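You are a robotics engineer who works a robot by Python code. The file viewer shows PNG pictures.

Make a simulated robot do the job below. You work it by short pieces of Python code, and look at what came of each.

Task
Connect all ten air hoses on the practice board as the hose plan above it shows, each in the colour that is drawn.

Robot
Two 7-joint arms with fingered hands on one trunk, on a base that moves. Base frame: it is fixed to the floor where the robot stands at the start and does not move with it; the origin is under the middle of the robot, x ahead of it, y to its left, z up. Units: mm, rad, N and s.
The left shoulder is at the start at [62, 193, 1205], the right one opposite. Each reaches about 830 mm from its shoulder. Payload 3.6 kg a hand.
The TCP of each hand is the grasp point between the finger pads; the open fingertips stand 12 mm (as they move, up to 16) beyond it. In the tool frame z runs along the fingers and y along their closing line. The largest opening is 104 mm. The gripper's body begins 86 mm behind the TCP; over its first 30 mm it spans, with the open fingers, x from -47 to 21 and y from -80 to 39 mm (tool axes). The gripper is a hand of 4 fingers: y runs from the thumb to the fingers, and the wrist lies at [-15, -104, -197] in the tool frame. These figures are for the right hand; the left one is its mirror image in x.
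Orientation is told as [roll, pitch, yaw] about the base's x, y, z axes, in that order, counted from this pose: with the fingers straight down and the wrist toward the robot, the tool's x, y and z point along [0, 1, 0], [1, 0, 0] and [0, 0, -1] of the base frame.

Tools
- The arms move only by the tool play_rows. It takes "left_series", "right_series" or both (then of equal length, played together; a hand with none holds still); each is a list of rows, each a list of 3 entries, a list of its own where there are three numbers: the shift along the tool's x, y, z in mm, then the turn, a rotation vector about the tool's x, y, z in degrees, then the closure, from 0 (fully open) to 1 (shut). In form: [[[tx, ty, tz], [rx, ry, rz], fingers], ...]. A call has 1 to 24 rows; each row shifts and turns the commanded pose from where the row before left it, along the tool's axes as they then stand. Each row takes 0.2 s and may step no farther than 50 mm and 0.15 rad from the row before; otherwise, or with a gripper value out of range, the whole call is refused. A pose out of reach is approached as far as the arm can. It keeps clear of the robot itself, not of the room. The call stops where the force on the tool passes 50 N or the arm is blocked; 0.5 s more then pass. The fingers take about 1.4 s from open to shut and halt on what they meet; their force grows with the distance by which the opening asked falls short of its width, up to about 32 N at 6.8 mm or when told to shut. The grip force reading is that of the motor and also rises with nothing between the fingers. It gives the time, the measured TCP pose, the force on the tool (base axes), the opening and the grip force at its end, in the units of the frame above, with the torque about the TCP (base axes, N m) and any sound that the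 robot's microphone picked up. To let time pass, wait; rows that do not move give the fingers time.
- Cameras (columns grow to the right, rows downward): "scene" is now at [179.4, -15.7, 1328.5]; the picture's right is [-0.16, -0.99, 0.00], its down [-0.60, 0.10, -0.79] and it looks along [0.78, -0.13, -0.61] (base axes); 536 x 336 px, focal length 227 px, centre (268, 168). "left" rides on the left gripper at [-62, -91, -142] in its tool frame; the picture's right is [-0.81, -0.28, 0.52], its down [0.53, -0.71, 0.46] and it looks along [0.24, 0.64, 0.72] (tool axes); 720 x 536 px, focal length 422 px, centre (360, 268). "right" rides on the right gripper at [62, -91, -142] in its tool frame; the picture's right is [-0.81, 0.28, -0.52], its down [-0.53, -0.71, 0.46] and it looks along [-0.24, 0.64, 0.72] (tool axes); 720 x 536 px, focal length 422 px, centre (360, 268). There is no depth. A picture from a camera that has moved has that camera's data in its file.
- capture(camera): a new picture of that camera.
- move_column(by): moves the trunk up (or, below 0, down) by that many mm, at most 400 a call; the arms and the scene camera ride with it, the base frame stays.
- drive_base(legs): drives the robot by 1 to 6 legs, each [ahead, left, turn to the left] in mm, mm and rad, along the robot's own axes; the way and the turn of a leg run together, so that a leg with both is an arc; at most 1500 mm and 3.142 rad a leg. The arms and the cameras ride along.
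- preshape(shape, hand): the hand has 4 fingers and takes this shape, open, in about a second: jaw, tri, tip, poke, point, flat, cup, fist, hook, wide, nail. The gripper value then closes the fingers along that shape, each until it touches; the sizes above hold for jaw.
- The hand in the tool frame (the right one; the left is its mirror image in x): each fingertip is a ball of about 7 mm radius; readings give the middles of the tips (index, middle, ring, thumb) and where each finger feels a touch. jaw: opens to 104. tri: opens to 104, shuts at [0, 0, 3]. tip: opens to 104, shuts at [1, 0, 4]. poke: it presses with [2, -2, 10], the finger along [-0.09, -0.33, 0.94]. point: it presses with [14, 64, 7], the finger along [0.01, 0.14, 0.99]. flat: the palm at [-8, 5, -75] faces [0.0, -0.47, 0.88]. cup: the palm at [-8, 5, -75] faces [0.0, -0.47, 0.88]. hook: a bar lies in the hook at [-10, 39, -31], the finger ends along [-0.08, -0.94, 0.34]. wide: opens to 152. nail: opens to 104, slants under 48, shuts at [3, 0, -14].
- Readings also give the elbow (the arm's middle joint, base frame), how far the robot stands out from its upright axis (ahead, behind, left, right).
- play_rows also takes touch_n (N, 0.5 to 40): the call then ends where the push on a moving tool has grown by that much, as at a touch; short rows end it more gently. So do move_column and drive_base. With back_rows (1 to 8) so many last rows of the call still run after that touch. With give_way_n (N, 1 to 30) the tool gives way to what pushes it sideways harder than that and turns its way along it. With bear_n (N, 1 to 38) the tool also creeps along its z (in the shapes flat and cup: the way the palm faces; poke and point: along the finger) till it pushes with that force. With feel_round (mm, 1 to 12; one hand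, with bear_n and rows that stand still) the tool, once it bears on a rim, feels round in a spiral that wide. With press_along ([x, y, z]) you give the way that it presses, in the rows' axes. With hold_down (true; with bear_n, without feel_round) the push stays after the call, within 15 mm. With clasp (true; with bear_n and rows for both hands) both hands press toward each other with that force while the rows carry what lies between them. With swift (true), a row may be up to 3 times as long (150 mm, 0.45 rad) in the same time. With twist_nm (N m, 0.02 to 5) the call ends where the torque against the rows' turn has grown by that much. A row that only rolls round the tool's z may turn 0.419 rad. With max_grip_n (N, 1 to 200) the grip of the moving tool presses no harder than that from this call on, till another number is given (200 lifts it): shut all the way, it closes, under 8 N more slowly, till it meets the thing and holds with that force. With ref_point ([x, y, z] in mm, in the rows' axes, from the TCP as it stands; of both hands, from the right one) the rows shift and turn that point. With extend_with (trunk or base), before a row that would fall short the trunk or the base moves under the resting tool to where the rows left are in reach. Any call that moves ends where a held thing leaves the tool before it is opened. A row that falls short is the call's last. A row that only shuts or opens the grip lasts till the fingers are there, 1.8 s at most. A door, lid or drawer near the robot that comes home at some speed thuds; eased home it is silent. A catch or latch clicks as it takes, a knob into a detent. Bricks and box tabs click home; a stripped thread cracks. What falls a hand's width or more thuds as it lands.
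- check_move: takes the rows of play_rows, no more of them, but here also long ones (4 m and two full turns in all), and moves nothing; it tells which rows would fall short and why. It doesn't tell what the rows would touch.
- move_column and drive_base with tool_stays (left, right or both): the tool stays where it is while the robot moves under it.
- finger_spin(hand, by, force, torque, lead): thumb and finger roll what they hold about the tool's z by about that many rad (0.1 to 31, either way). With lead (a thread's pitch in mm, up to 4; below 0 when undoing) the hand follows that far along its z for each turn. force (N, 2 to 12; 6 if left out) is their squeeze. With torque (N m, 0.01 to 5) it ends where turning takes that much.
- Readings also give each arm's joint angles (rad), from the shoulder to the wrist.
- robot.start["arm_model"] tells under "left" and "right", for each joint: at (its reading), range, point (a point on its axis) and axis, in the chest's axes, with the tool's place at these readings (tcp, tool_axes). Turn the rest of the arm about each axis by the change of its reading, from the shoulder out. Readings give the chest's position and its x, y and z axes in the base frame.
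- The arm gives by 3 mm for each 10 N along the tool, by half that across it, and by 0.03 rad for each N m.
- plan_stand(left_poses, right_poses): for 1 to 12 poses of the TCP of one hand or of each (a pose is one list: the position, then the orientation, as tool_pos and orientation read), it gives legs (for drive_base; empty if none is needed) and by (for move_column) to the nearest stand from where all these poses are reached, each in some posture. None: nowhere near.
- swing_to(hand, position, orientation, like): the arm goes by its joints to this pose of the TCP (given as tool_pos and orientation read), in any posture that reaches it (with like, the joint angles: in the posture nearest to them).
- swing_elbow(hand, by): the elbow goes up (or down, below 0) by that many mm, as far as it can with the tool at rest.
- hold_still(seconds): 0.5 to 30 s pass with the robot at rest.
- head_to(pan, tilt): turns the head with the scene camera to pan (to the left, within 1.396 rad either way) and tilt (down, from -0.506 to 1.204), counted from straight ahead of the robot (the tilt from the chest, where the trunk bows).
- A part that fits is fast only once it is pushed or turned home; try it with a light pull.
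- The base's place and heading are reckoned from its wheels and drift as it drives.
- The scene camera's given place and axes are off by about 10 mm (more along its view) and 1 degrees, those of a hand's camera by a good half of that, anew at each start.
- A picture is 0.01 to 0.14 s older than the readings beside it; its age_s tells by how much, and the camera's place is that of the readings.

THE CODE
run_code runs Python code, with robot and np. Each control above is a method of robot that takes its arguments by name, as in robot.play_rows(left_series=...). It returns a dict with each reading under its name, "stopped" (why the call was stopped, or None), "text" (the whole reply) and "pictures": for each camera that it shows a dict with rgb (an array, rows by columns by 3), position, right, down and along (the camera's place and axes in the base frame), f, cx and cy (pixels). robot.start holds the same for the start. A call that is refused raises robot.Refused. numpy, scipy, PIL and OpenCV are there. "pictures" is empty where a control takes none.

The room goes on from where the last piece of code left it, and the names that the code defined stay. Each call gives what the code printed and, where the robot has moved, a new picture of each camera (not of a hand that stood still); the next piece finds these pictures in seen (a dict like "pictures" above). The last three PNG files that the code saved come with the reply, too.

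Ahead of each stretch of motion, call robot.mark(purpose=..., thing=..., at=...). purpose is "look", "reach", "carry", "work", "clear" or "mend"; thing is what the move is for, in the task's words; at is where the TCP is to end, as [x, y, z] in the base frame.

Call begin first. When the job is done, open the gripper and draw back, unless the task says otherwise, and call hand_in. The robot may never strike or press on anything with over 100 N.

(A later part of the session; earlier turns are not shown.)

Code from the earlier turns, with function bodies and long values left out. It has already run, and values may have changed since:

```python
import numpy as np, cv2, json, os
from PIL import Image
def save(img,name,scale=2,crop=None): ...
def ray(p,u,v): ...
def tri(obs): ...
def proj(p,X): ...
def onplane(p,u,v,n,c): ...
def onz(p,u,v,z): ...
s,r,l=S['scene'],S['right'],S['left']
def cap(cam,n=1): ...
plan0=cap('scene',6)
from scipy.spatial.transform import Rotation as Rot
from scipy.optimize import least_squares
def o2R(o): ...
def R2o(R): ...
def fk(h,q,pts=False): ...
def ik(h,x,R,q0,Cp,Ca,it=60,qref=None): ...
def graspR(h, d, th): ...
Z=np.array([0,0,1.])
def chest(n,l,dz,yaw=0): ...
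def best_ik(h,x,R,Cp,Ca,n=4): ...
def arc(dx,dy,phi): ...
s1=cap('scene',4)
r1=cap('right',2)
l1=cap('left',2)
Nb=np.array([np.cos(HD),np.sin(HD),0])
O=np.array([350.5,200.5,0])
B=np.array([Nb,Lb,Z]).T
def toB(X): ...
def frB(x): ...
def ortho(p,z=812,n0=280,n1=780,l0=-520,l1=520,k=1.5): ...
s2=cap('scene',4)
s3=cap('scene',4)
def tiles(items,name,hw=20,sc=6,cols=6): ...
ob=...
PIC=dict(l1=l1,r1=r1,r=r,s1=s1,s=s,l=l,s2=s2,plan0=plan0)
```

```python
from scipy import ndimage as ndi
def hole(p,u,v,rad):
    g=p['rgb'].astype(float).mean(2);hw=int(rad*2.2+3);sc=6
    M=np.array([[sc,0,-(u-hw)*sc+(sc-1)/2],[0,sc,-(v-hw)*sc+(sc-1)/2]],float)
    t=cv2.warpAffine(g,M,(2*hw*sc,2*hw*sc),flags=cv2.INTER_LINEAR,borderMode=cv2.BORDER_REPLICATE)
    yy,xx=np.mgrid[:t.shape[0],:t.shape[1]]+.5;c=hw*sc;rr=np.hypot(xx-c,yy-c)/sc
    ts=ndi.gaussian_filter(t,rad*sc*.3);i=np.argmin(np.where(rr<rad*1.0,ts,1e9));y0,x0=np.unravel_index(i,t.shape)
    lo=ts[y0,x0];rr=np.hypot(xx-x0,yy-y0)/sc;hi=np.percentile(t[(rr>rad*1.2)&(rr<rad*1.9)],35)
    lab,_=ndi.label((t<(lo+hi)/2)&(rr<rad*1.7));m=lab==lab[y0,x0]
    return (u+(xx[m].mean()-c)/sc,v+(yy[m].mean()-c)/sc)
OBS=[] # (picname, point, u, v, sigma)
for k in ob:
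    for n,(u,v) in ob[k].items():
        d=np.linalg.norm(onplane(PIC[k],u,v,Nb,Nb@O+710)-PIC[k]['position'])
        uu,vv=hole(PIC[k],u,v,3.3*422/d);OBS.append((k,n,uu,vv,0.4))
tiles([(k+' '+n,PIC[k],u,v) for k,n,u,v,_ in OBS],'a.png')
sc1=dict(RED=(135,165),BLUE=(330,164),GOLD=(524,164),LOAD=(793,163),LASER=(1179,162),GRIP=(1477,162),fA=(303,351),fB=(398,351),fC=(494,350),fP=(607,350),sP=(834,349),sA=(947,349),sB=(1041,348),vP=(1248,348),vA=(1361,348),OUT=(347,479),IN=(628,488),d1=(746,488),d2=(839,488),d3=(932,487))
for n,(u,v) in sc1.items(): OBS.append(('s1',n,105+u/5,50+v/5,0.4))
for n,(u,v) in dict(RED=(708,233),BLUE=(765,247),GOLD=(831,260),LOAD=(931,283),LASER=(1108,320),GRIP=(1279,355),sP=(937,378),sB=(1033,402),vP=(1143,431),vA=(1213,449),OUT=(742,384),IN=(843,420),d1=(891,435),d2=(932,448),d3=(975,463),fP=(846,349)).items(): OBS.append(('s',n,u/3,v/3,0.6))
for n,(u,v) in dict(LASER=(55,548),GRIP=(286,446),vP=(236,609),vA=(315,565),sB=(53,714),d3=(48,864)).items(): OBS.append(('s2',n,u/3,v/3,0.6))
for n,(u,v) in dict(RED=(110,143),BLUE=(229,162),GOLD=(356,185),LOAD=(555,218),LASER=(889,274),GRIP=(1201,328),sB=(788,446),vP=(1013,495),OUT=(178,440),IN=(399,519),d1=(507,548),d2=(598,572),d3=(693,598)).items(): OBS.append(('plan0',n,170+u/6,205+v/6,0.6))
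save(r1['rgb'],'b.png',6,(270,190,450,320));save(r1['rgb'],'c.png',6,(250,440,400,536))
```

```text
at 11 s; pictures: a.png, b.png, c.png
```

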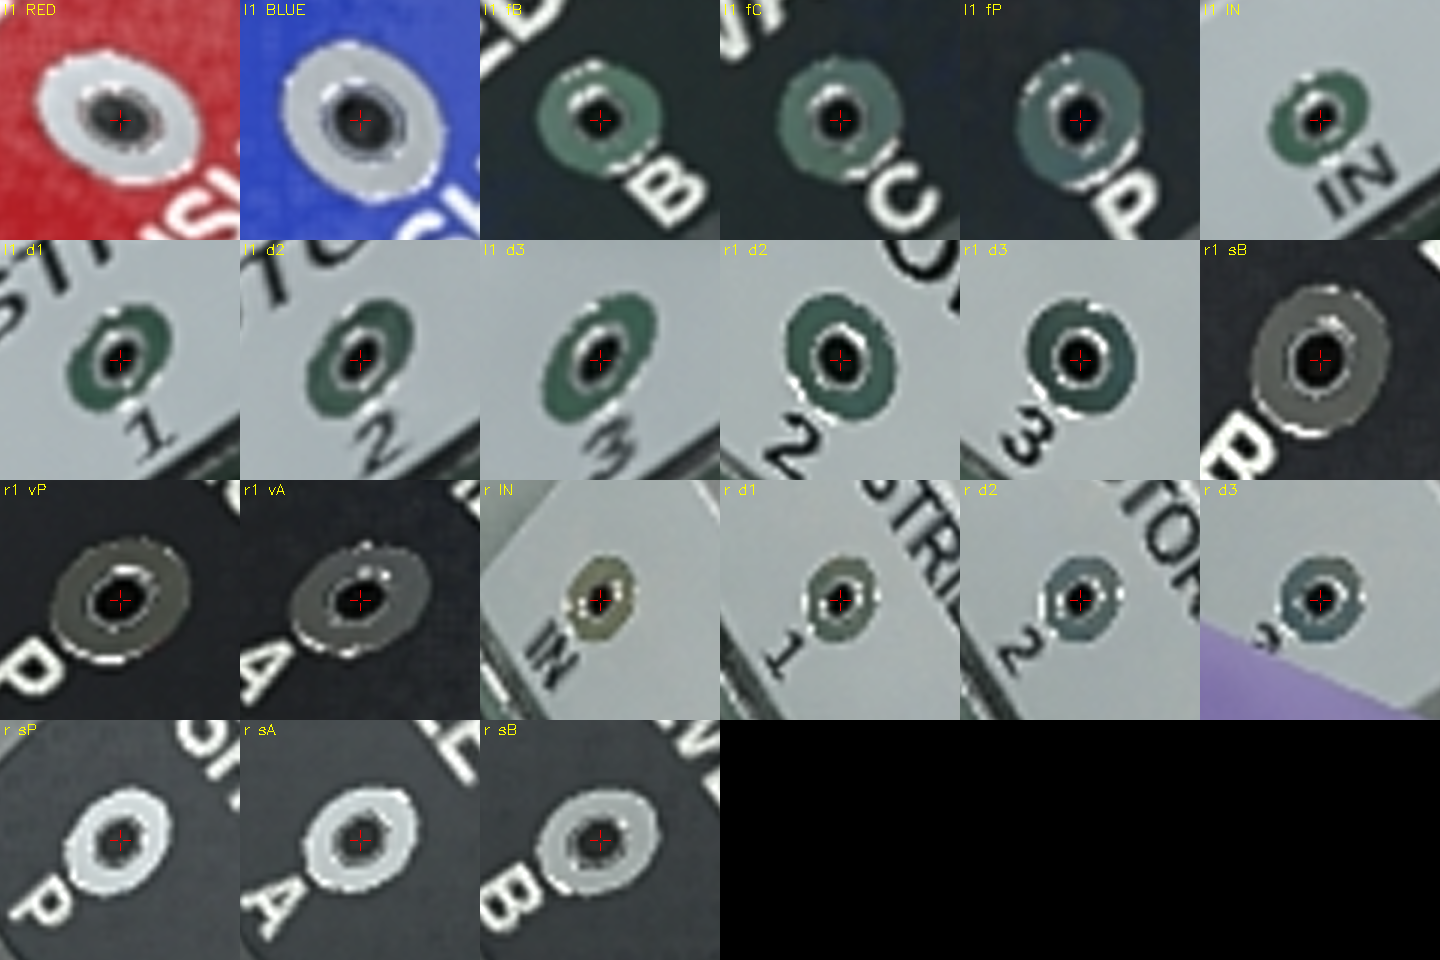

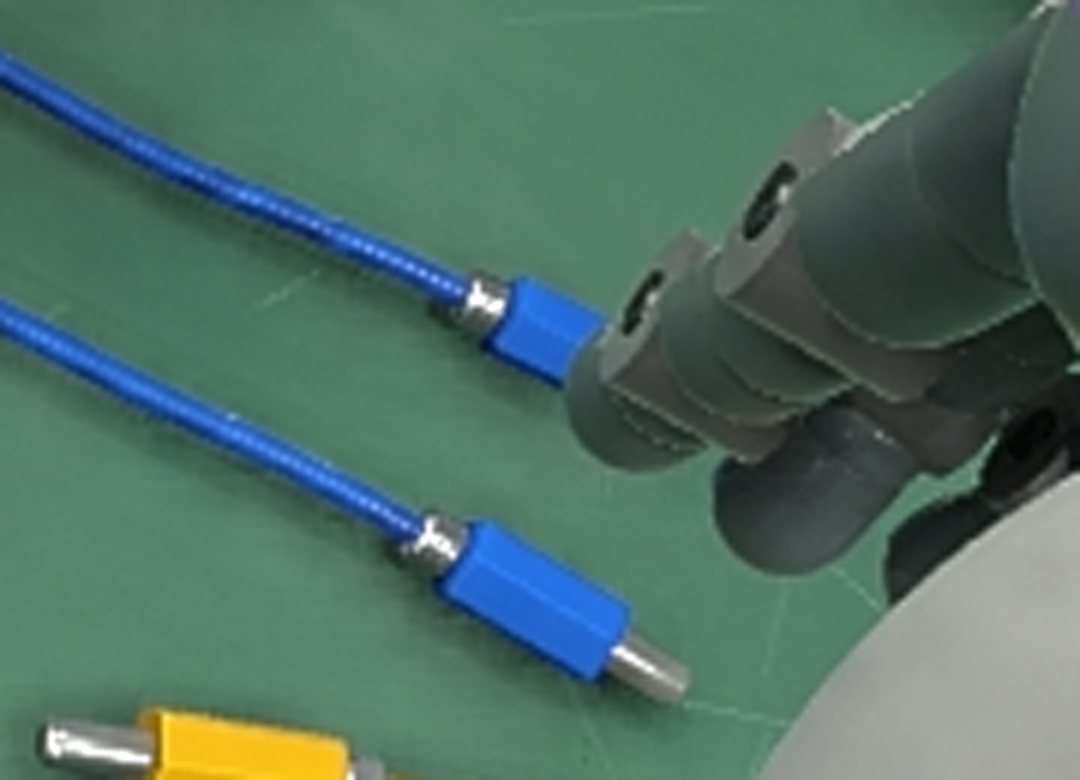

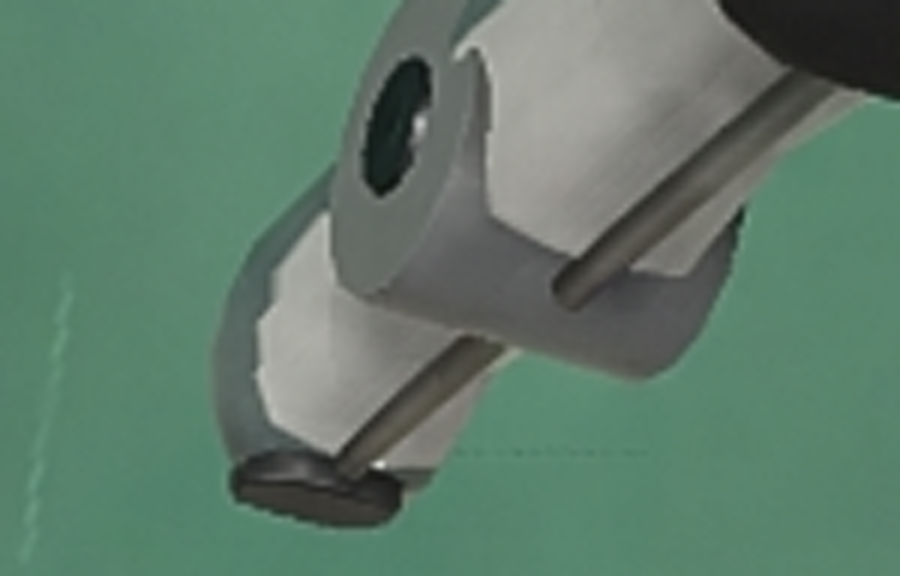

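```python
# picture meta: camera, stand
META={'s':('scene',0),'r':('right',0),'l':('left',0),'plan0':('scene',0),'s1':('scene',1),'s2':('scene',1),'r1':('right',1),'l1':('left',1)}
CAMS=['scene','left','right']
CAL={c:np.zeros(6) for c in CAMS}     # rot (rad) and shift (mm) in the camera's own axes
STAND={0:np.zeros(3),1:np.zeros(3)}   # true bench coords = rotz(a)*(toB(X)) + (dn,dl)
def camRT(p,cam,cal=None):
    c=CAL[cam] if cal is None else cal
    Rc=np.array([p['right'],p['down'],p['along']]).T;U,_,V=np.linalg.svd(Rc);Rc=U@V
    return Rc@Rot.from_rotvec(c[:3]).as_matrix(),np.array(p['position'])+Rc@c[3:]
def standRT(st):
    a=st[2];Ra=np.array([[np.cos(a),-np.sin(a),0],[np.sin(a),np.cos(a),0],[0,0,1]])
    piv=np.array([700,0,0.]);Rm=Ra@B.T
    return Rm,-Rm@O-Ra@piv+piv+np.array([st[0],st[1],0])      # W = Rm X + t
def camW(p,cam,st,cal=None):
    Rc,t=camRT(p,cam,cal);Rm,tm=standRT(st);Rc=Rm@Rc
    return dict(rgb=p['rgb'],position=Rm@t+tm,right=Rc[:,0],down=Rc[:,1],along=Rc[:,2],f=p['f'],cx=p['cx'],cy=p['cy'])
ROWS={'top':['RED','BLUE','GOLD','LOAD','LASER','GRIP'],'mid':['fA','fB','fC','fP','sP','sA','sB','vP','vA'],'low':['IN','d1','d2','d3'],'out':['OUT']}
SOCK={n:toB(onplane(s1,105+u/5,50+v/5,Nb,Nb@O+710)) for n,(u,v) in sc1.items()}
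def toolpt(R,h,x): return np.array(R[h+'_tool_pos'])+o2R(R[h+'_orientation'])@np.array(x)
FT=[('r',toolpt(robot.start,'right',robot.start['right_fingertips'][i]),u,v) for i,u,v in [(0,375.8,256.7),(1,401.2,273.7)]]+[('l',toolpt(robot.start,'left',robot.start['left_fingertips'][i]),u,v) for i,u,v in [(0,330.8,249.2),(1,305.8,267.2),(2,275.8,277.2)]]
# table points (plug tips)
for nm,lst in dict(bf1=[('s',280,209),('r',357,188),('l',708,65),('r1',169,307),('s1',289.7,240)],bf2=[('s',273.3,219.3),('r',321,193),('l',706,103),('r1',126,375),('s1',292.5,259.5)],
   ym1=[('l1',393.5,325.5),('s1',186.7,195.7),('l',457,32)],ym2=[('l1',400.5,375),('s1',177.3,209.7),('l',439,59)],k1=[('l1',644,85),('r1',329,154),('s1',295,173)],k2=[('l1',677,98),('r1',320,177),('s1',298,181.5)]).items():
    for k,u,v in lst: OBS.append((k,nm,u,v,1.2))
PTS={nm:np.array([500,0,812.]) for nm in ['bf1','bf2','ym1','ym2','k1','k2']}
def BA(verbose=True,fixed=()):
    global CAL,STAND,SOCK,PTS
    sn=list(SOCK);pn=list(PTS);sts=sorted(STAND)
    x0=np.concatenate([CAL[c] for c in CAMS]+[STAND[k] for k in sts]+[SOCK[n] for n in sn]+[PTS[n] for n in pn])
    def unpack(x):
        i=18;cal={c:x[6*j:6*j+6] for j,c in enumerate(CAMS)}
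        st={k:x[i+3*j:i+3*j+3] for j,k in enumerate(sts)};i+=3*len(sts)
        P={n:x[i+3*j:i+3*j+3] for j,n in enumerate(sn+pn)}
        return cal,st,P
    used=sorted({o[0] for o in OBS})
    def res(x):
        cal,st,P=unpack(x);r=[]
        cw={k:camW(PIC[k],META[k][0],st[META[k][1]],cal[META[k][0]]) for k in used}
        for k,n,u,v,sg in OBS: r+=list((proj(cw[k],P[n])-[u,v])/sg)
        for k,X,u,v in FT:
            Rc,t=camRT(PIC[k],META[k][0],cal[META[k][0]]);d=Rc.T@(X-t);p=PIC[k]
            r+=[(p['cx']+p['f']*d[0]/d[2]-u)/1.5,(p['cy']+p['f']*d[1]/d[2]-v)/1.5]
        for c in CAMS:
            k=1 if c=='scene' else .55;r+=list(cal[c][:3]/(0.012*k))+list(cal[c][3:]/(7*k))
        for k in sts: r+=list(st[k]/(np.array([.01,.01,.05]) if k==1 else np.array([40,40,.05])))
        for row in ROWS.values():
            zs=np.array([P[n][2] for n in row]);r+=list((zs-zs.mean())/0.1)
        ns=np.array([P[n][0] for n in sn]);r+=list((ns-ns.mean())/NSIG)
        if pn:
            zs=np.array([P[n][2] for n in pn]);r+=list((zs-zs.mean())/1.0)
        for f in EXTRA: r+=list(f(cal,st,P))
        return np.array(r)
    so=least_squares(res,x0,x_scale='jac',loss='soft_l1',f_scale=2)
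    cal,st,P=unpack(so.x);CAL={c:v.copy() for c,v in cal.items()};STAND={k:v.copy() for k,v in st.items()}
    SOCK={n:P[n].copy() for n in sn};PTS={n:P[n].copy() for n in pn}
    if verbose:
        rr=so.fun[:2*len(OBS)].reshape(-1,2)*np.array([o[4] for o in OBS])[:,None]
        for k in used: print(k,'rms px',np.sqrt(np.mean([rr[i]@rr[i] for i,o in enumerate(OBS) if o[0]==k])).round(2),end='; ')
        print();print('FT',so.fun[2*len(OBS):2*len(OBS)+2*len(FT)]*1.5)
        sd=np.sqrt(np.diag(np.linalg.pinv(so.jac.T@so.jac)))
        for j,c in enumerate(CAMS):print(c,np.degrees(CAL[c][:3]),CAL[c][3:],'sd',np.degrees(sd[6*j:6*j+3]),sd[6*j+3:6*j+6])
        print(STAND)
    return so
EXTRA=[];NSIG=2.0
so=BA()
for n,v in {**SOCK,**PTS}.items():print(n,v.round(1))
```

```text
l rms px 1.7; l1 rms px 0.4; plan0 rms px 0.38; r rms px 0.43; r1 rms px 0.62; s rms px 0.65; s1 rms px 0.46; s2 rms px 0.46; 
FT [ 1.061 -1.788  0.526 -3.731  1.302  0.271  0.916 -0.215  0.679  1.971]
scene [0.134 0.268 0.189] [ 3.123 -2.811 -4.102] sd [0.113 0.13  0.049] [1.443 1.239 0.891]
left [ 0.121 -0.432 -0.495] [ 5.368 -0.983 -1.77 ] sd [0.206 0.176 0.117] [0.944 0.978 2.59 ]
right [ 0.287 -0.226  0.021] [ 3.574 -5.608 -5.874] sd [0.145 0.098 0.101] [0.7   0.951 2.825]
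{0: array([  1.553, -14.269,  -0.017]), 1: array([-0.   ,  0.   , -0.002])}
RED [ 692.   308.7 1079.6]
BLUE [ 692.4  217.2 1079.6]
GOLD [ 692.6  126.3 1079.6]
LOAD [ 692.4   -0.  1079.6]
LASER [ 692.2 -182.  1079.6]
GRIP [ 692.2 -323.2 1079.6]
fA [691.9 262.6 977.6]
fB [692.2 212.2 977.6]
fC [692.2 161.2 977.6]
fP [692.  100.4 977.6]
sP [691.8 -20.7 977.6]
sA [691.3 -81.5 977.6]
sB [ 692.6 -131.5  977.6]
vP [ 692.5 -242.5  977.6]
vA [ 692.4 -303.2  977.6]
OUT [692.9 265.4 887.5]
IN [692.3 100.8 879.5]
d1 [692.4  30.  879.5]
d2 [692.5 -25.5 879.5]
d3 [692.5 -81.  879.5]
bf1 [428.4 -59.3 821.9]
bf2 [382.5 -62.4 822.3]
ym1 [559.6 214.6 822.5]
ym2 [511.5 225.7 822.6]
k1 [645.1 -94.6 822.2]
k2 [610.8 -99.  822.3]
at 11 s; pictures: none, as the robot has not moved
```

```python
def dirv(deg): return np.array([np.cos(np.radians(deg)),np.sin(np.radians(deg)),0])
def insR(h,th,roll):   # roll>0: wrist moves toward the hand's own side (thumb comes up)
    sg=1 if h=='right' else -1
    return Rot.from_rotvec([sg*np.radians(roll),0,0]).as_matrix()@graspR(h,[1,0,0],th)
TH=np.radians(45)
print(insR('right',TH,45)@np.array([-15,-104,-197]))
def natural(h,x,R,Cp,Ca):
    best=None
    for q0 in ([.8,.5,-.3,1.6,.3,-1.2,.3],[.8,.5,-.3,1.6,-1.0,-1.2,.3],[.8,.8,-.6,1.6,1.3,-1.2,.3]):
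        q,e,a,m,el=ik(h,np.array(x,float),R,q0,Cp,Ca,it=45)
        sc=m-e/10-a*10
        if best is None or sc>best[0]+.05:best=(sc,q,el)
    return best
for dz in (0,100):
  Cp,Ca=chest(0,0,dz)
  for roll in (0,25,50):
    print('dz',dz,'roll',roll)
    for z in (880,978,1080):
        print('  z',z,[ (l_,round(float(natural('right',[675,l_,z],insR('right',TH,roll),Cp,Ca)[0]),2)) for l_ in (-400,-250,-100,0,75,150,225)])
Cp,Ca=chest(0,0,0)
for pos in [(530,200),(530,-100),(430,-150),(430,-400)]:
    print(pos,[(ps,round(float(natural('right',[*pos,822],graspR('right',dirv(ps),TH),Cp,Ca)[0]),2)) for ps in (-30,0,40,75,115,150,180,210)])
```

```text
[-149.907  -17.461  164.539]
dz 0 roll 0
  z 880 [(-400, 0.62), (-250, 0.4), (-100, 0.24), (0, 0.06), (75, -15.95), (150, -20.94), (225, -36.49)]
  z 978 [(-400, 0.63), (-250, 0.38), (-100, 0.22), (0, 0.09), (75, -8.22), (150, -18.6), (225, -34.79)]
  z 1080 [(-400, 0.51), (-250, 0.32), (-100, 0.16), (0, 0.07), (75, -4.85), (150, -29.65), (225, -32.26)]
dz 0 roll 25
  z 880 [(-400, 0.78), (-250, 0.44), (-100, 0.28), (0, 0.16), (75, 0.03), (150, -19.13), (225, -32.63)]
  z 978 [(-400, 0.53), (-250, 0.41), (-100, 0.26), (0, 0.16), (75, 0.06), (150, -10.74), (225, -29.17)]
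  z 1080 [(-400, 0.39), (-250, 0.23), (-100, 0.14), (0, 0.13), (75, 0.06), (150, -9.2), (225, -25.84)]
dz 0 roll 50
  z 880 [(-400, 0.88), (-250, 0.63), (-100, 0.33), (0, 0.22), (75, 0.12), (150, -0.68), (225, -19.05)]
  z 978 [(-400, 0.7), (-250, 0.43), (-100, 0.33), (0, 0.21), (75, 0.12), (150, 0.01), (225, -12.78)]
  z 1080 [(-400, 0.59), (-250, 0.33), (-100, 0.14), (0, 0.19), (75, 0.12), (150, 0.02), (225, -11.47)]
dz 100 roll 0
  z 880 [(-400, 0.53), (-250, 0.37), (-100, 0.19), (0, -7.96), (75, -14.89), (150, -26.57), (225, -37.39)]
  z 978 [(-400, 0.62), (-250, 0.4), (-100, 0.24), (0, 0.06), (75, -18.92), (150, -21.1), (225, -36.51)]
  z 1080 [(-400, 0.62), (-250, 0.38), (-100, 0.21), (0, 0.09), (75, -8.08), (150, -21.25), (225, -34.74)]
dz 100 roll 25
  z 880 [(-400, 0.7), (-250, 0.41), (-100, 0.26), (0, 0.11), (75, -7.41), (150, -14.81), (225, -25.74)]
  z 978 [(-400, 0.79), (-250, 0.44), (-100, 0.28), (0, 0.16), (75, 0.03), (150, -22.1), (225, -32.79)]
  z 1080 [(-400, 0.53), (-250, 0.4), (-100, 0.26), (0, 0.16), (75, 0.06), (150, -10.65), (225, -31.51)]
dz 100 roll 50
  z 880 [(-400, 0.69), (-250, 0.58), (-100, 0.32), (0, 0.19), (75, 0.07), (150, -9.06), (225, -19.09)]
  z 978 [(-400, 0.89), (-250, 0.63), (-100, 0.33), (0, 0.21), (75, 0.12), (150, -0.74), (225, -19.43)]
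  z 1080 [(-400, 0.7), (-250, 0.42), (-100, 0.33), (0, 0.21), (75, 0.12), (150, 0.01), (225, -12.7)]
(530, 200) [(-30, -36.02), (0, -22.62), (40, 0.08), (75, 0.36), (115, 0.42), (150, -4.59), (180, -12.64), (210, -18.86)]
(530, -100) [(-30, 0.03), (0, 0.25), (40, 0.56), (75, 0.69), (115, 0.93), (150, -0.04), (180, -6.58), (210, -8.67)]
(430, -150) [(-30, 0.09), (0, 0.32), (40, 0.28), (75, 0.41), (115, 0.82), (150, 0.55), (180, 0.25), (210, -0.82)]
(430, -400) [(-30, 0.35), (0, 0.41), (40, 0.56), (75, 0.97), (115, 0.47), (150, -3.7), (180, -4.13), (210, -2.78)]
at 11 s; pictures: none, as the robot has not moved
```

```python
robot.mark(purpose='look',thing='room between the base and the bench',at=[537,-178,934])
robot.head_to(pan=0.0,tilt=1.15)
s4=cap('scene',4);save(s4['rgb'],'a.png',3)
print(toB(s4['position']))
```

```text
[ 150.936   -3.121 1287.5  ]
at 12 s; pictures: scene, a.png
```

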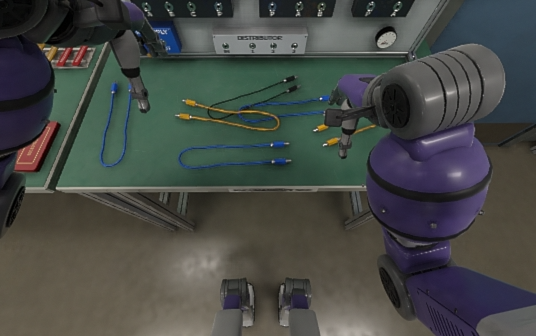

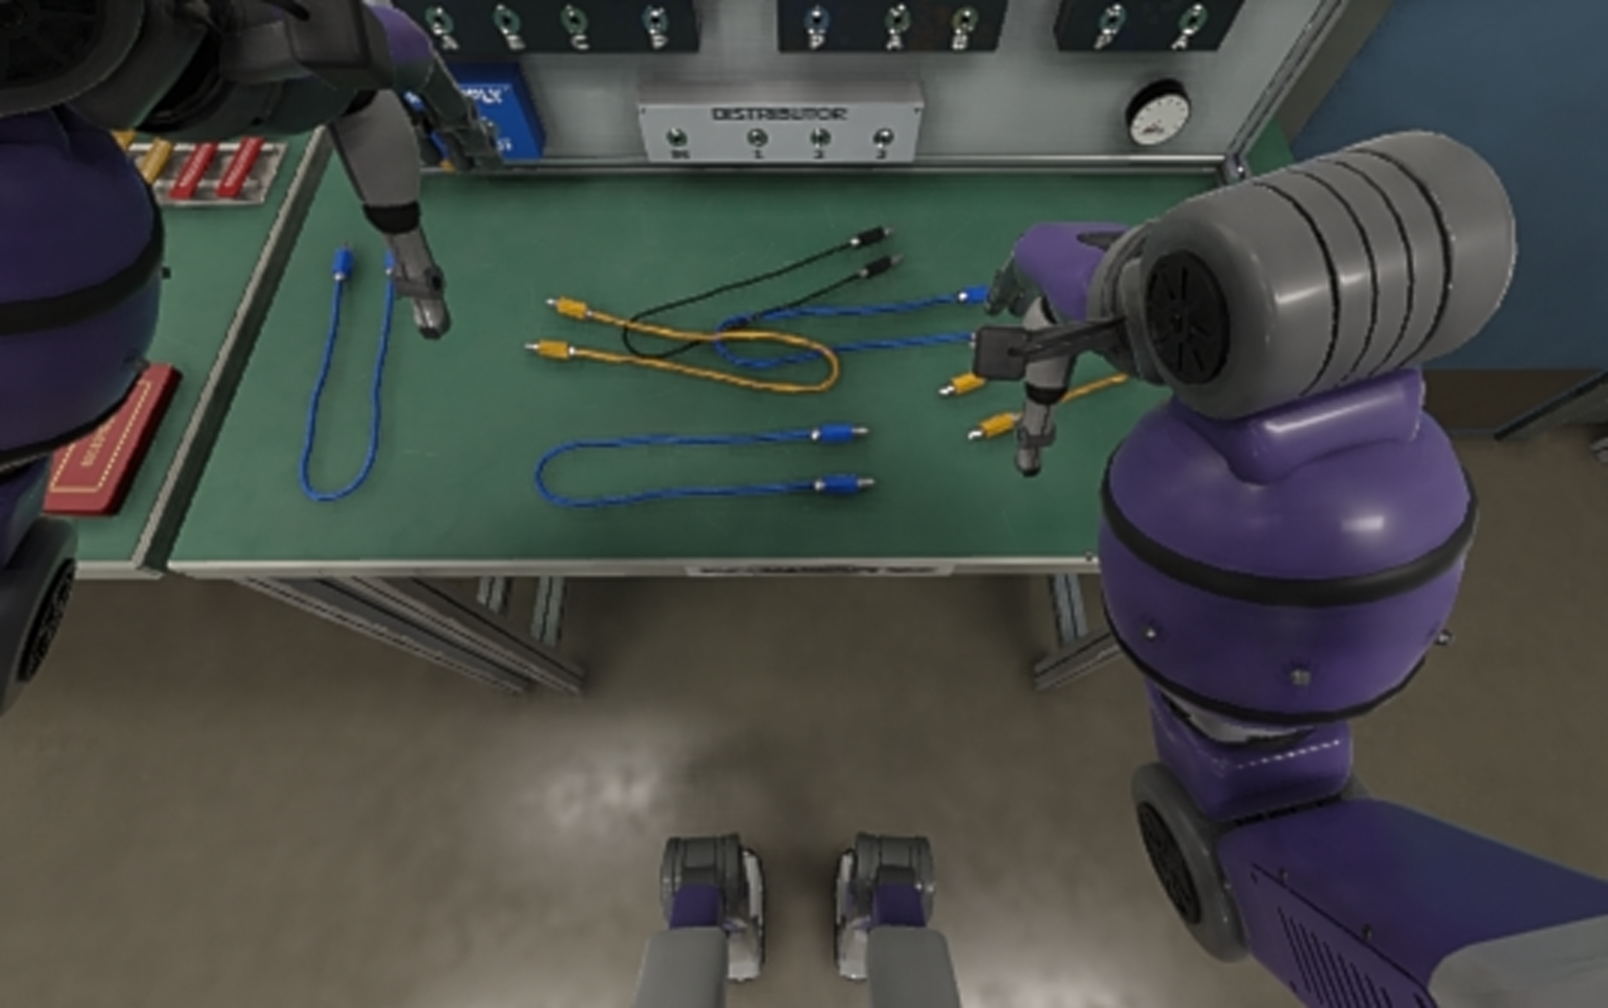

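```python
def fl(x): return [float(v) for v in x]
robot.mark(purpose='reach',thing='blue hose for AIR SUPPLY OUT',at=fl(frB([590,370,880])))
R=robot.drive_base(legs=[[75.,230.,0.]]);print(R['robot x, y, heading'],R['time_s'],R['stopped'])
R=robot.preshape(shape='tip',hand='left');print(R['text'])
ST=2;STAND[2]=STAND[1].copy()
def snap(name,cam,n=2):
    p=cap(cam,n);PIC[name]=p;META[name]=(cam,ST);return p
snap('l2','left');snap('r2','right');snap('s5','scene',4)
```

```text
[564.6, 314.2, -0.769] 15.2 None
time_s: 16.1
left_tool_pos: [1002.0, 142.0, 1017.5]
left_orientation: [0.0, 0.0, -0.767]
left_contact_force: [0.6, -0.3, 0.6]
left_moment: [-0.03, -0.04, -0.02]
left_grip_width: 97.9
left_gripper_force: 0.1
left_shape: tip
left_fingertips: [[0.1, 58.5, 1.3], [9.2, -3.7, -45.6], [26.0, -5.8, -52.7], [0.3, -58.9, 1.8]]
left_joint angles: [1.038, 0.66, -0.365, 2.423, 0.663, -2.011, 0.796]
left_elbow: [991.6, 424.3, 1012.8]
right_tool_pos: [754.1, -62.1, 934.3]
right_orientation: [0.0, 0.0, -0.77]
right_contact_force: [0.5, 0.7, 0.7]
right_moment: [0.0, -0.02, -0.01]
right_grip_width: 103.7
right_gripper_force: 0.0
right_shape: jaw
right_fingertips: [[5.4, 57.4, 3.0], [-11.1, 59.0, 3.6], [-27.9, 59.0, -0.4], [0.5, -58.9, 1.5]]
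right_joint angles: [0.574, 0.162, -0.244, 2.505, 0.023, -1.976, 0.302]
right_elbow: [496.8, 54.1, 902.6]
trunk travel left (down, up): [-436.0, 100.0]
robot x, y, heading: [565.0, 314.4, -0.769]
stands out: [500.0, 260.0, 449.0, 295.0]
chest position: [597.1, 281.8, 1213.1]
chest axes: [[0.6521, -0.631, -0.4203], [0.6954, 0.7186, 0.0], [0.3021, -0.2923, 0.9074]]
head pan, tilt: [0.0, 1.148]
at 17 s; pictures: scene, right, left
```

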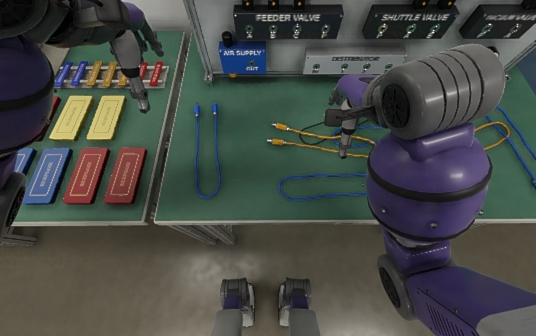

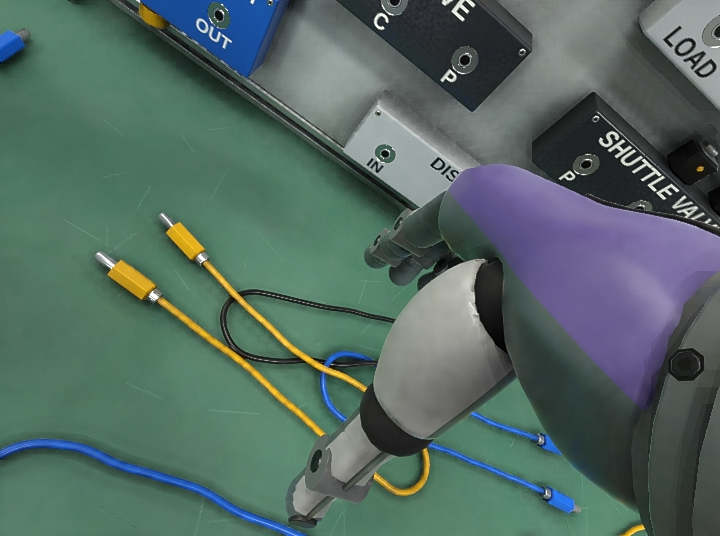

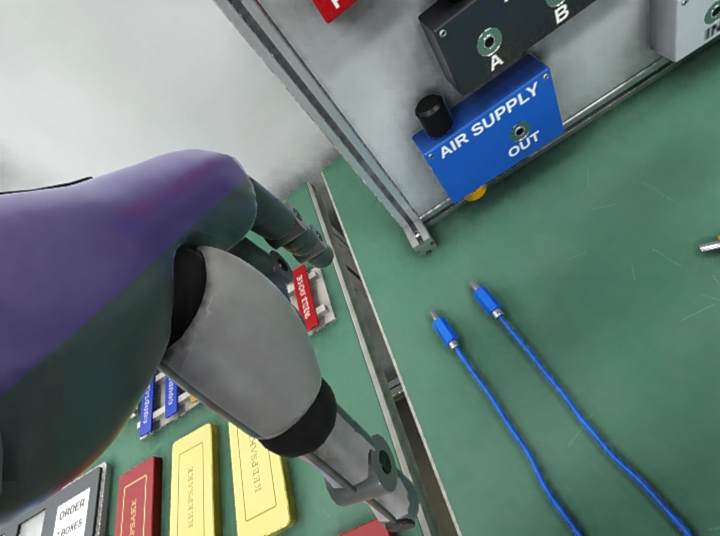

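```python
def cw(name): return camW(PIC[name],META[name][0],STAND[META[name][1]])
def addobs(name,names=None,show='a.png',guess=None,maxd=6):
    p=PIC[name];c=cw(name);out=[]
    for n in (names or SOCK):
        d=(SOCK[n]-c['position']);
        if d@c['along']<50: continue
        u,v=proj(c,SOCK[n]) if not guess or n not in guess else guess[n]
        if not(6<u<p['rgb'].shape[1]-6 and 6<v<p['rgb'].shape[0]-6): continue
        rad=3.0*p['f']/(d@c['along'])
        uu,vv=hole(p,u,v,rad);uu,vv=hole(p,uu,vv,rad);out.append((name,n,uu,vv,0.4,round(uu-u,1),round(vv-v,1)))
    return out
a=addobs('l2',['fA','OUT','IN'],guess=dict(fA=(489,41),OUT=(520,131),IN=(716,12)))+addobs('r2',['OUT','fP','IN','sP'],guess=dict(OUT=(219,16),fP=(465,60),IN=(386,154),sP=(586,165)))
tiles([(o[0]+' '+o[1],PIC[o[0]],o[2],o[3]) for o in a],'a.png')
OBS+=[o[:5] for o in a]
OBS+=[('r2','ym1',162.5,215.5,1.2),('r2','ym2',99,255,1.2)]
so=BA()
save(PIC['s5']['rgb'],'b.png',10,(90,0,190,120))
save(PIC['l2']['rgb'],'c.png',8,(410,260,540,370))
```

```text
l rms px 1.65; l1 rms px 0.35; l2 rms px 0.04; plan0 rms px 0.34; r rms px 0.42; r1 rms px 0.6; r2 rms px 0.23; s rms px 0.68; s1 rms px 0.48; s2 rms px 0.45; 
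FT [ 0.959 -2.406  0.403 -4.351  1.478  0.216  1.071 -0.283  0.818  1.898]
scene [0.136 0.308 0.193] [ 2.793 -2.508 -4.024] sd [0.108 0.126 0.048] [1.408 1.199 0.891]
left [ 0.066 -0.34  -0.497] [ 4.937 -1.157 -1.835] sd [0.184 0.161 0.109] [0.882 0.887 2.506]
right [ 0.287 -0.249  0.02 ] [ 3.709 -5.278 -6.136] sd [0.129 0.09  0.094] [0.667 0.913 2.764]
{0: array([  1.449, -14.023,  -0.019]), 1: array([-0.   ,  0.   , -0.003]), 2: array([-1.025, -0.398, -0.012])}
at 17 s; pictures: a.png, b.png, c.png
```

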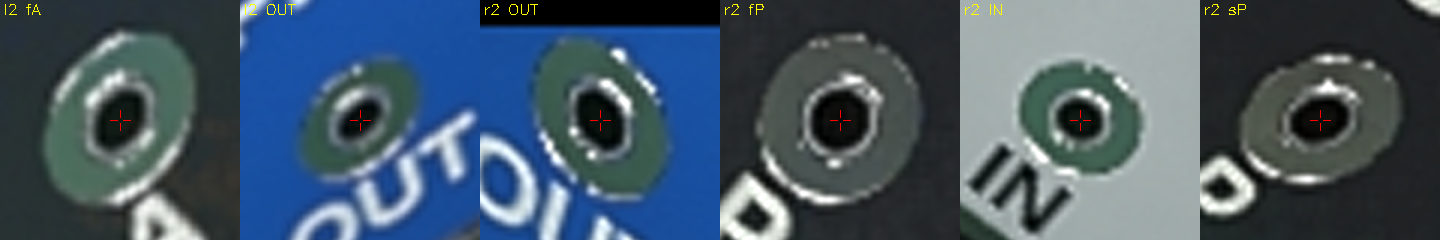

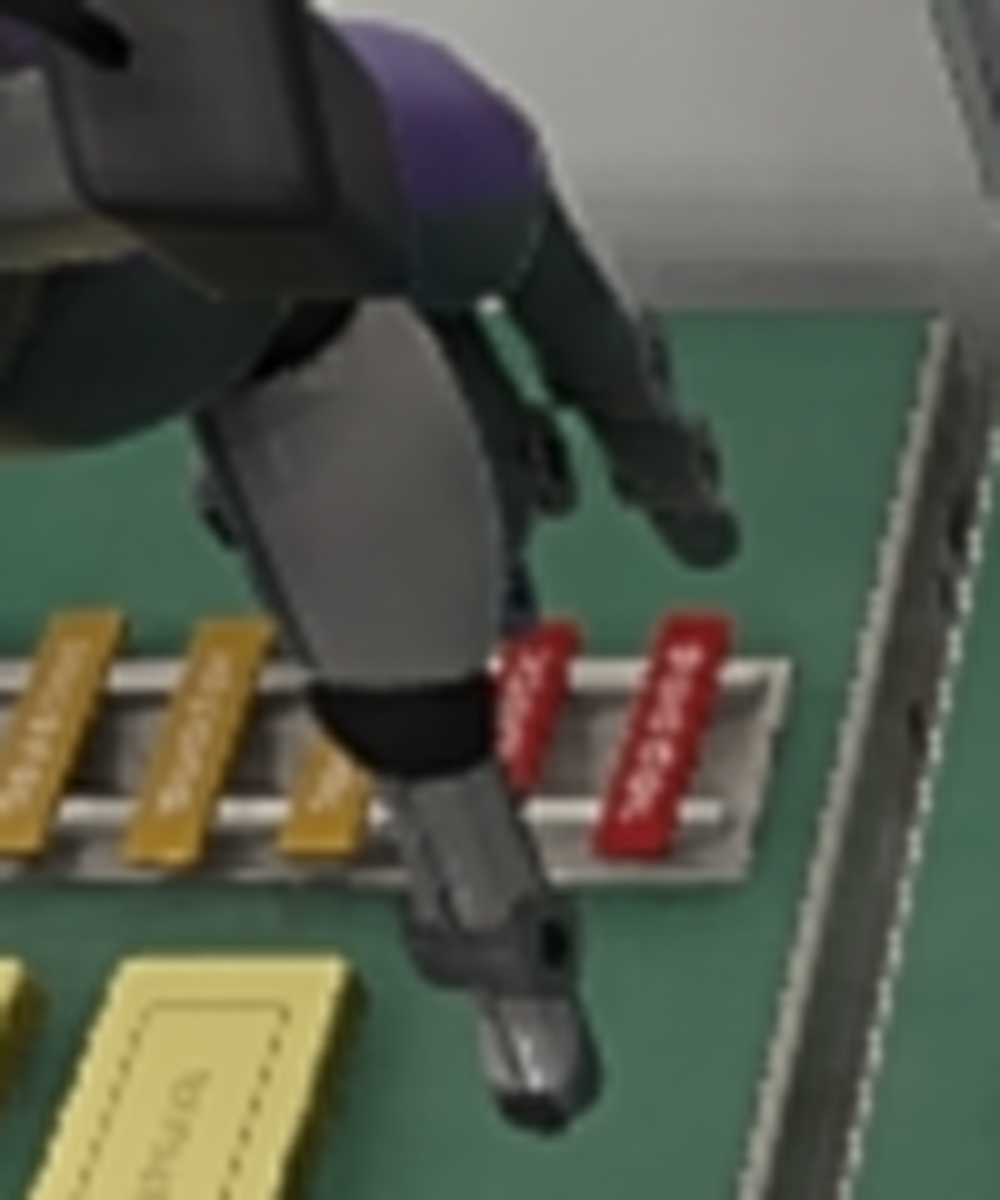

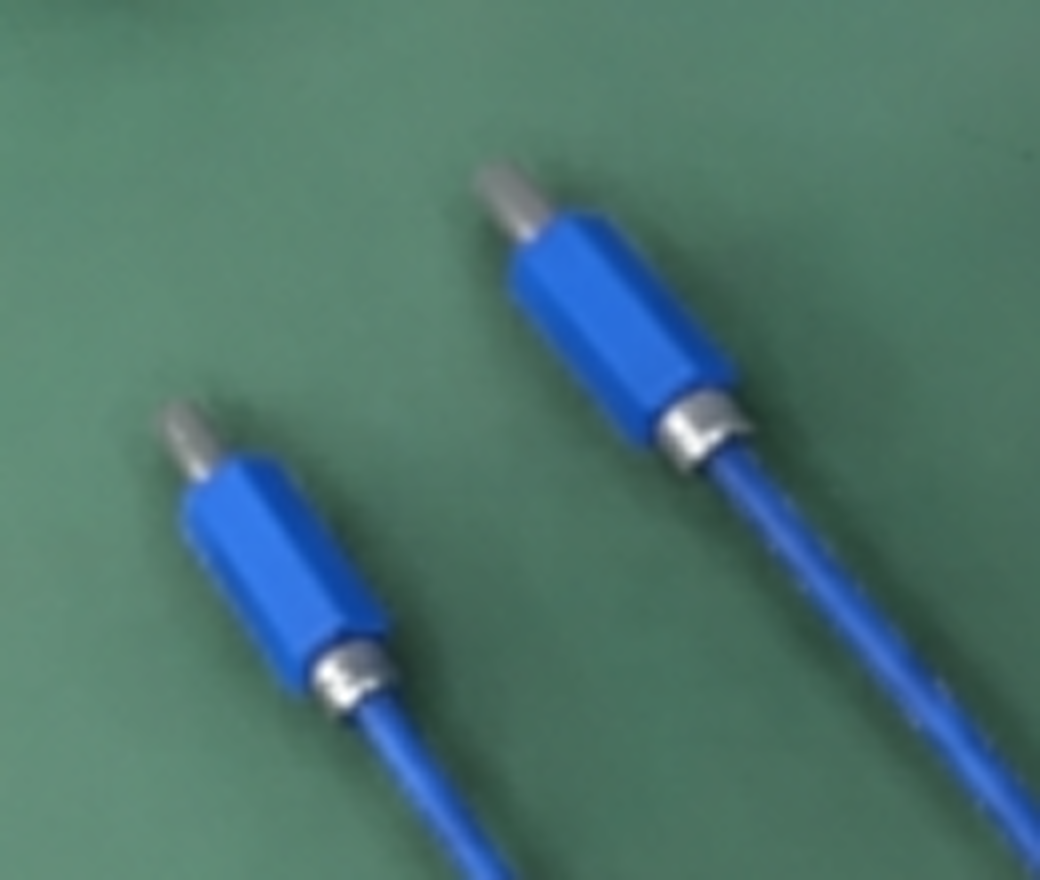

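```python
from scipy.optimize import minimize
PL=dict(Ls=25.,Rh=7.2,Ln=14.,rn=3.,Lc=5.,rc=4.2)
def projN(c,X):
    d=X-c['position'];z=d@c['along']
    return np.stack([c['cx']+c['f']*(d@c['right'])/z,c['cy']+c['f']*(d@c['down'])/z],-1)
def frame(a,up=Z,spin=0):
    a=a/np.linalg.norm(a);s=np.cross(up,a);s/=np.linalg.norm(s);u=np.cross(a,s)
    return a,s*np.cos(spin)+u*np.sin(spin),u*np.cos(spin)-s*np.sin(spin)
def prism(C,a,s,u,x0,x1,r,k):
    an=np.arange(k)*2*np.pi/k;ring=r*(np.cos(an)[:,None]*s+np.sin(an)[:,None]*u)
    return np.vstack([C+a*x0+ring,C+a*x1+ring])
def parts(C,a,up=Z,spin=0,P=None):
    P=P or PL;a,s,u=frame(a,up,spin);h=P['Ls']/2
    return [prism(C,a,s,u,-h,h,P['Rh'],6),prism(C,a,s,u,h,h+P['Ln'],P['rn'],16),prism(C,a,s,u,-h-P['Lc'],-h,P['rc'],16)]
def crop(p,u,v,hw,sc):
    M=np.array([[sc,0,-(u-hw)*sc+(sc-1)/2],[0,sc,-(v-hw)*sc+(sc-1)/2]],float)
    return cv2.warpAffine(np.ascontiguousarray(p['rgb']),M,(int(2*hw*sc),int(2*hw*sc)),flags=cv2.INTER_CUBIC)
def hullpx(c,V,u,v,hw,sc):
    q=(projN(c,V)-[u-hw,v-hw])*sc-.5
    return cv2.convexHull((q*16).round().astype(np.int32))
def colmask(t,col):
    t=t.astype(float);r,g,b=t[...,0],t[...,1],t[...,2];sm=r+g+b+1
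    if col=='blue': m=((b-g)/sm+0.0)/0.05-1.0
    elif col=='yellow': m=((r-b)/sm-0.17)/0.06
    else: m=np.minimum((0.055-(g-(r+b)/2)/sm)/0.025,(260-sm)/40)
    return np.clip(m,-1,1)
def overlay(c,C,a,up=Z,spin=0,hw=None,size=480,marks=()):
    u,v=proj(c,C+a*4);d=(C-c['position'])@c['along'];hw=hw or 34*c['f']/d;sc=size/2/hw
    t=crop(c,u,v,hw,sc+1e-6)[:size,:size].copy()
    for V in parts(C,a,up,spin): cv2.polylines(t,[hullpx(c,V,u,v,hw,sc)],True,(255,0,0),1,cv2.LINE_AA,4)
    for X in marks:
        q=((proj(c,X)-[u-hw,v-hw])*sc).astype(int);cv2.drawMarker(t,tuple(map(int,q)),(255,255,0),0,12)
    return t
def show(ts,name='a.png',cols=3):
    ts=list(ts)
    if len(ts)>cols:
        while len(ts)%cols: ts.append(np.zeros_like(ts[0]))
    Image.fromarray(np.vstack([np.hstack(ts[i:i+cols]) for i in range(0,len(ts),cols)])).save(name)
def fitplug(cams,col,C0,psi0,free_z=False,dims=False,zc=None):
    data=[]
    for c in cams:
        u,v=proj(c,C0);d=(C0-c['position'])@c['along'];hw=30*c['f']/d;sc=110/hw
        data.append((c,u,v,hw,sc,colmask(crop(c,u,v,hw,sc),col)))
    def un(x):
        P=dict(PL)
        if dims:P['Ls']+=x[5];P['Rh']+=x[6]
        return np.array([C0[0]+x[0],C0[1]+x[1],C0[2]+(x[3] if free_z else 0)]),psi0+x[2]*3,x[4]*0.15,P
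    def cost(x):
        C,ps,sp,P=un(x);tot=0
        for c,u,v,hw,sc,m in data:
            im=np.zeros(m.shape,np.uint8);cv2.fillConvexPoly(im,hullpx(c,parts(C,dirv(ps),Z,sp,P)[0],u,v,hw,sc),255,cv2.LINE_AA,4)
            tot-=(im*m).sum()/255
        return tot+3*(x[4]**2)+0.01*(x**2).sum()
    x=np.zeros(7)
    g=[(cost(np.r_[a,b,0,0,0,0,0]),a,b) for a in np.arange(-9,10,3) for b in np.arange(-9,10,3)];x[:2]=min(g)[1:]
    for stp in (2,0.7,0.3):
        x=minimize(cost,x,method='Nelder-Mead',options=dict(initial_simplex=np.vstack([x,x+stp*np.eye(7)]),xatol=.02,fatol=.5,maxfev=700)).x
    return un(x)
ts=[]
for C0,ps in [(np.array([551,190,822.]),71),(np.array([508,199,822.]),82)]:
    C,ps,sp,P=fitplug([cw('r2'),cw('l1')],'yellow',C0,ps,True,True);print(C,ps,sp,P)
    ts+=[overlay(cw('r2'),C,dirv(ps)),overlay(cw('l1'),C,dirv(ps))]
c=cw('l2')
for (u,v) in [(410+622/8,260+325/8),(410+285/8,260+570/8)]:
    C,ps,sp,P=fitplug([c],'blue',onz(c,u,v,822),5,False,True);print(C,ps,sp,P);ts.append(overlay(c,C,dirv(ps)))
show(ts)
```

```text
[553.277 191.969 818.576] 70.29965679973478 -0.09634402232604122 {'Ls': np.float64(23.459965050411174), 'Rh': np.float64(7.001037635743417), 'Ln': 14.0, 'rn': 3.0, 'Lc': 5.0, 'rc': 4.2}
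[507.504 201.579 821.609] 81.94546234732202 0.3392118964631892 {'Ls': np.float64(23.93029812715312), 'Rh': np.float64(6.728462235125727), 'Ln': 14.0, 'rn': 3.0, 'Lc': 5.0, 'rc': 4.2}
[609.833 359.735 822.   ] 7.126784350897653 -0.016206992138173823 {'Ls': np.float64(23.931406848701375), 'Rh': np.float64(7.215391314582302), 'Ln': 14.0, 'rn': 3.0, 'Lc': 5.0, 'rc': 4.2}
[604.334 404.792 822.   ] 7.068685851869885 0.028630727507738304 {'Ls': np.float64(24.69853725239465), 'Rh': np.float64(7.237165067835174), 'Ln': 14.0, 'rn': 3.0, 'Lc': 5.0, 'rc': 4.2}
at 17 s; pictures: a.png
```

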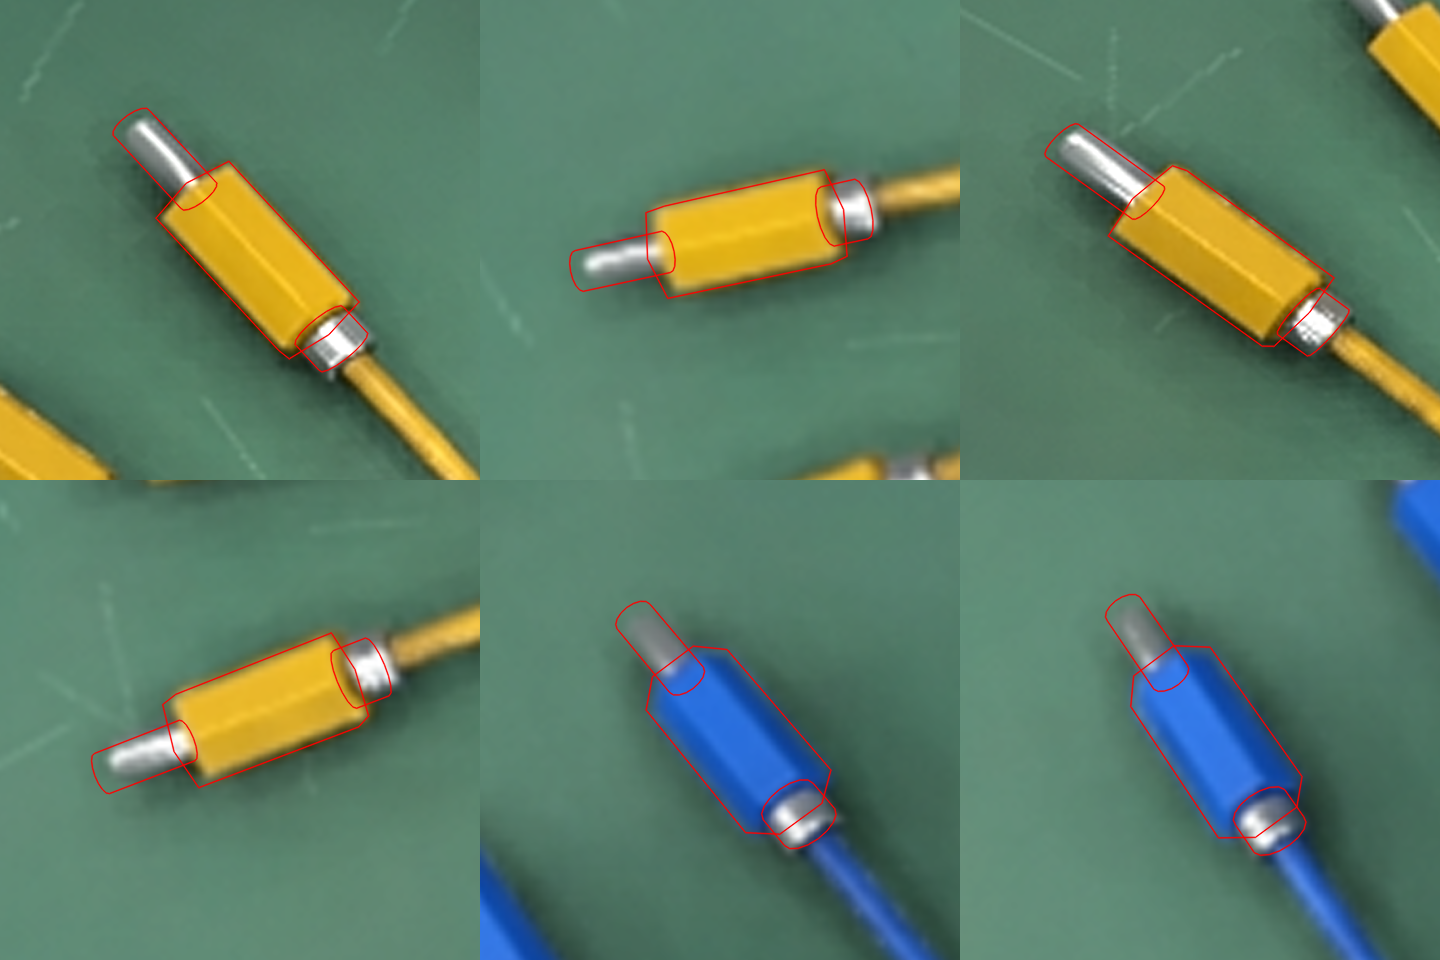

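```python
from scipy.spatial.transform import Slerp
from scipy.interpolate import CubicSpline,PchipInterpolator
PL.update(Ls=23.3,Rh=6.9,Ln=13.)
LAST=R;GRIP={'left':0.,'right':0.}
def W2b(x,Rw=None):
    Rm,t=standRT(STAND[ST]);xb=Rm.T@(np.array(x,float)-t);return xb if Rw is None else (xb,Rm.T@Rw)
def poseW(h,R=None,st=None):
    R=R or LAST;Rm,t=standRT(STAND[ST if st is None else st]);return Rm@np.array(R[h+'_tool_pos'])+t,Rm@o2R(R[h+'_orientation'])
def vecW(v): return standRT(STAND[ST])[0]@np.array(v)
def mkpath(h,wps,step=42.,ang=0.13,n=None,start=None,ease=True):
    # wps: list of (pos,R,grip) in bench frame; smooth path through them
    x0,Rs=start or poseW(h);P=[x0];Rr=[Rs];G=[GRIP[h]]
    for w in wps: P.append(np.array(w[0],float));Rr.append(Rr[-1] if w[1] is None else w[1]);G.append(G[-1] if len(w)<3 or w[2] is None else w[2])
    seg=[max(np.linalg.norm(P[i+1]-P[i])/step,Rot.from_matrix(Rr[i].T@Rr[i+1]).magnitude()/ang,1e-3) for i in range(len(P)-1)]
    T=np.r_[0,np.cumsum(seg)];fp=PchipInterpolator(T,np.array(P));sl=Slerp(T,Rot.from_matrix(np.array(Rr)))
    m=n or max(1,int(np.ceil(T[-1]))+(1 if ease and T[-1]>1.5 else 0))
    while True:
        w=np.ones(m)
        if ease and m>2: w[0]=w[-1]=.5
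        tt=np.clip(np.cumsum(w)/w.sum()*T[-1],0,T[-1]);X=np.vstack([x0,fp(tt)]);RR=[Rs]+list(sl(tt).as_matrix())
        rows=[[fl(RR[i].T@(X[i+1]-X[i])),fl(np.degrees(Rot.from_matrix(RR[i].T@RR[i+1]).as_rotvec())),float(np.interp(tt[i],T,G))] for i in range(m)]
        if max(np.linalg.norm(r[0]) for r in rows)<49.5 and max(np.linalg.norm(r[1]) for r in rows)<8.5: return rows
        m+=1
def brief(R,h):
    x,Rw=poseW(h,R);a=Rw@plugax(h)
    print(h,'t',R['time_s'],'tcp',x.round(1),'yaw/pitch',np.degrees([np.arctan2(a[1],a[0]),np.arcsin(a[2])]).round(1),'F',vecW(R[h+'_contact_force']).round(1),'w',R[h+'_grip_width'],'gf',R[h+'_gripper_force'],'stop',R['stopped'])
    known=('time_s','left_','right_','trunk travel','robot x','stands out','chest ','head pan')
    for ln in R['text'].split('\n'):
        if not ln.startswith(known) or ('touch' in ln and ln.startswith(h)): print('   ',ln)
TH=np.radians(33)
def plugax(h,th=None):
    th=TH if th is None else th;return np.array([np.cos(th)*(1 if h=='right' else -1),0,np.sin(th)])
def play(rows,quiet=False,**kw):
    # rows: dict hand->rows
    global LAST
    n=max(len(v) for v in rows.values());k=int(np.ceil(n/24));cut=np.linspace(0,n,k+1).round().astype(int)
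    for i in range(k):
        R=robot.play_rows(**{h+'_series':v[cut[i]:cut[i+1]] for h,v in rows.items()},**kw);LAST=R
        for h,v in rows.items(): GRIP[h]=v[cut[i+1]-1][2]
        if R['stopped']: break
    if not quiet:
        for h in rows: brief(R,h)
    return R
def both(wl,wr,**kw):
    a=mkpath('left',wl,**kw);b=mkpath('right',wr,**kw);n=max(len(a),len(b))
    while True:
        a=mkpath('left',wl,n=n,**kw);b=mkpath('right',wr,n=n,**kw)
        if len(a)==len(b):return dict(left=a,right=b)
        n=max(len(a),len(b))
def chk(rows):
    rr={}
    for h,v in rows.items():
        if len(v)>24:   # merge pairs
            o=[]
            for i in range(0,len(v),2):
                t=np.array(v[i][0]);Q=Rot.from_rotvec(np.radians(v[i][1]))
                if i+1<len(v): t=t+Q.apply(v[i+1][0]);Q=Q*Rot.from_rotvec(np.radians(v[i+1][1]))
                o.append([fl(t),fl(np.degrees(Q.as_rotvec())),v[i][2]])
            v=o
        rr[h+'_series']=v
    t=robot.check_move(**rr)['text'];print('check:',t);return t
def mark(p,thing,x): robot.mark(purpose=p,thing=thing,at=fl(W2b(x).round(0)))
Cg=np.array([609.8,359.7,822.]);psi=7.1
Rg=graspR('left',dirv(psi),TH)
rows=dict(left=mkpath('left',[(Cg+[-5,0,65],Rg,0.66)]));print(len(rows['left']));chk(rows)
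```

```text
15
check: left hand would fall short: row 13, 14, 15 (row 13: joint 6, 7 at its end (1 is at the shoulder); short by 5.0 mm and 0.07 rad; another posture of the arm reaches the last pose; with extend_with the robot looks for a place from which the rows are in reach)
left fingertips at the last pose, as now bent (base frame): [[1067.0, 87.0, 885.0], [1002.0, 57.0, 922.0], [986.0, 65.0, 920.0], [997.0, -8.0, 885.0]]
at 20 s; pictures: scene
```

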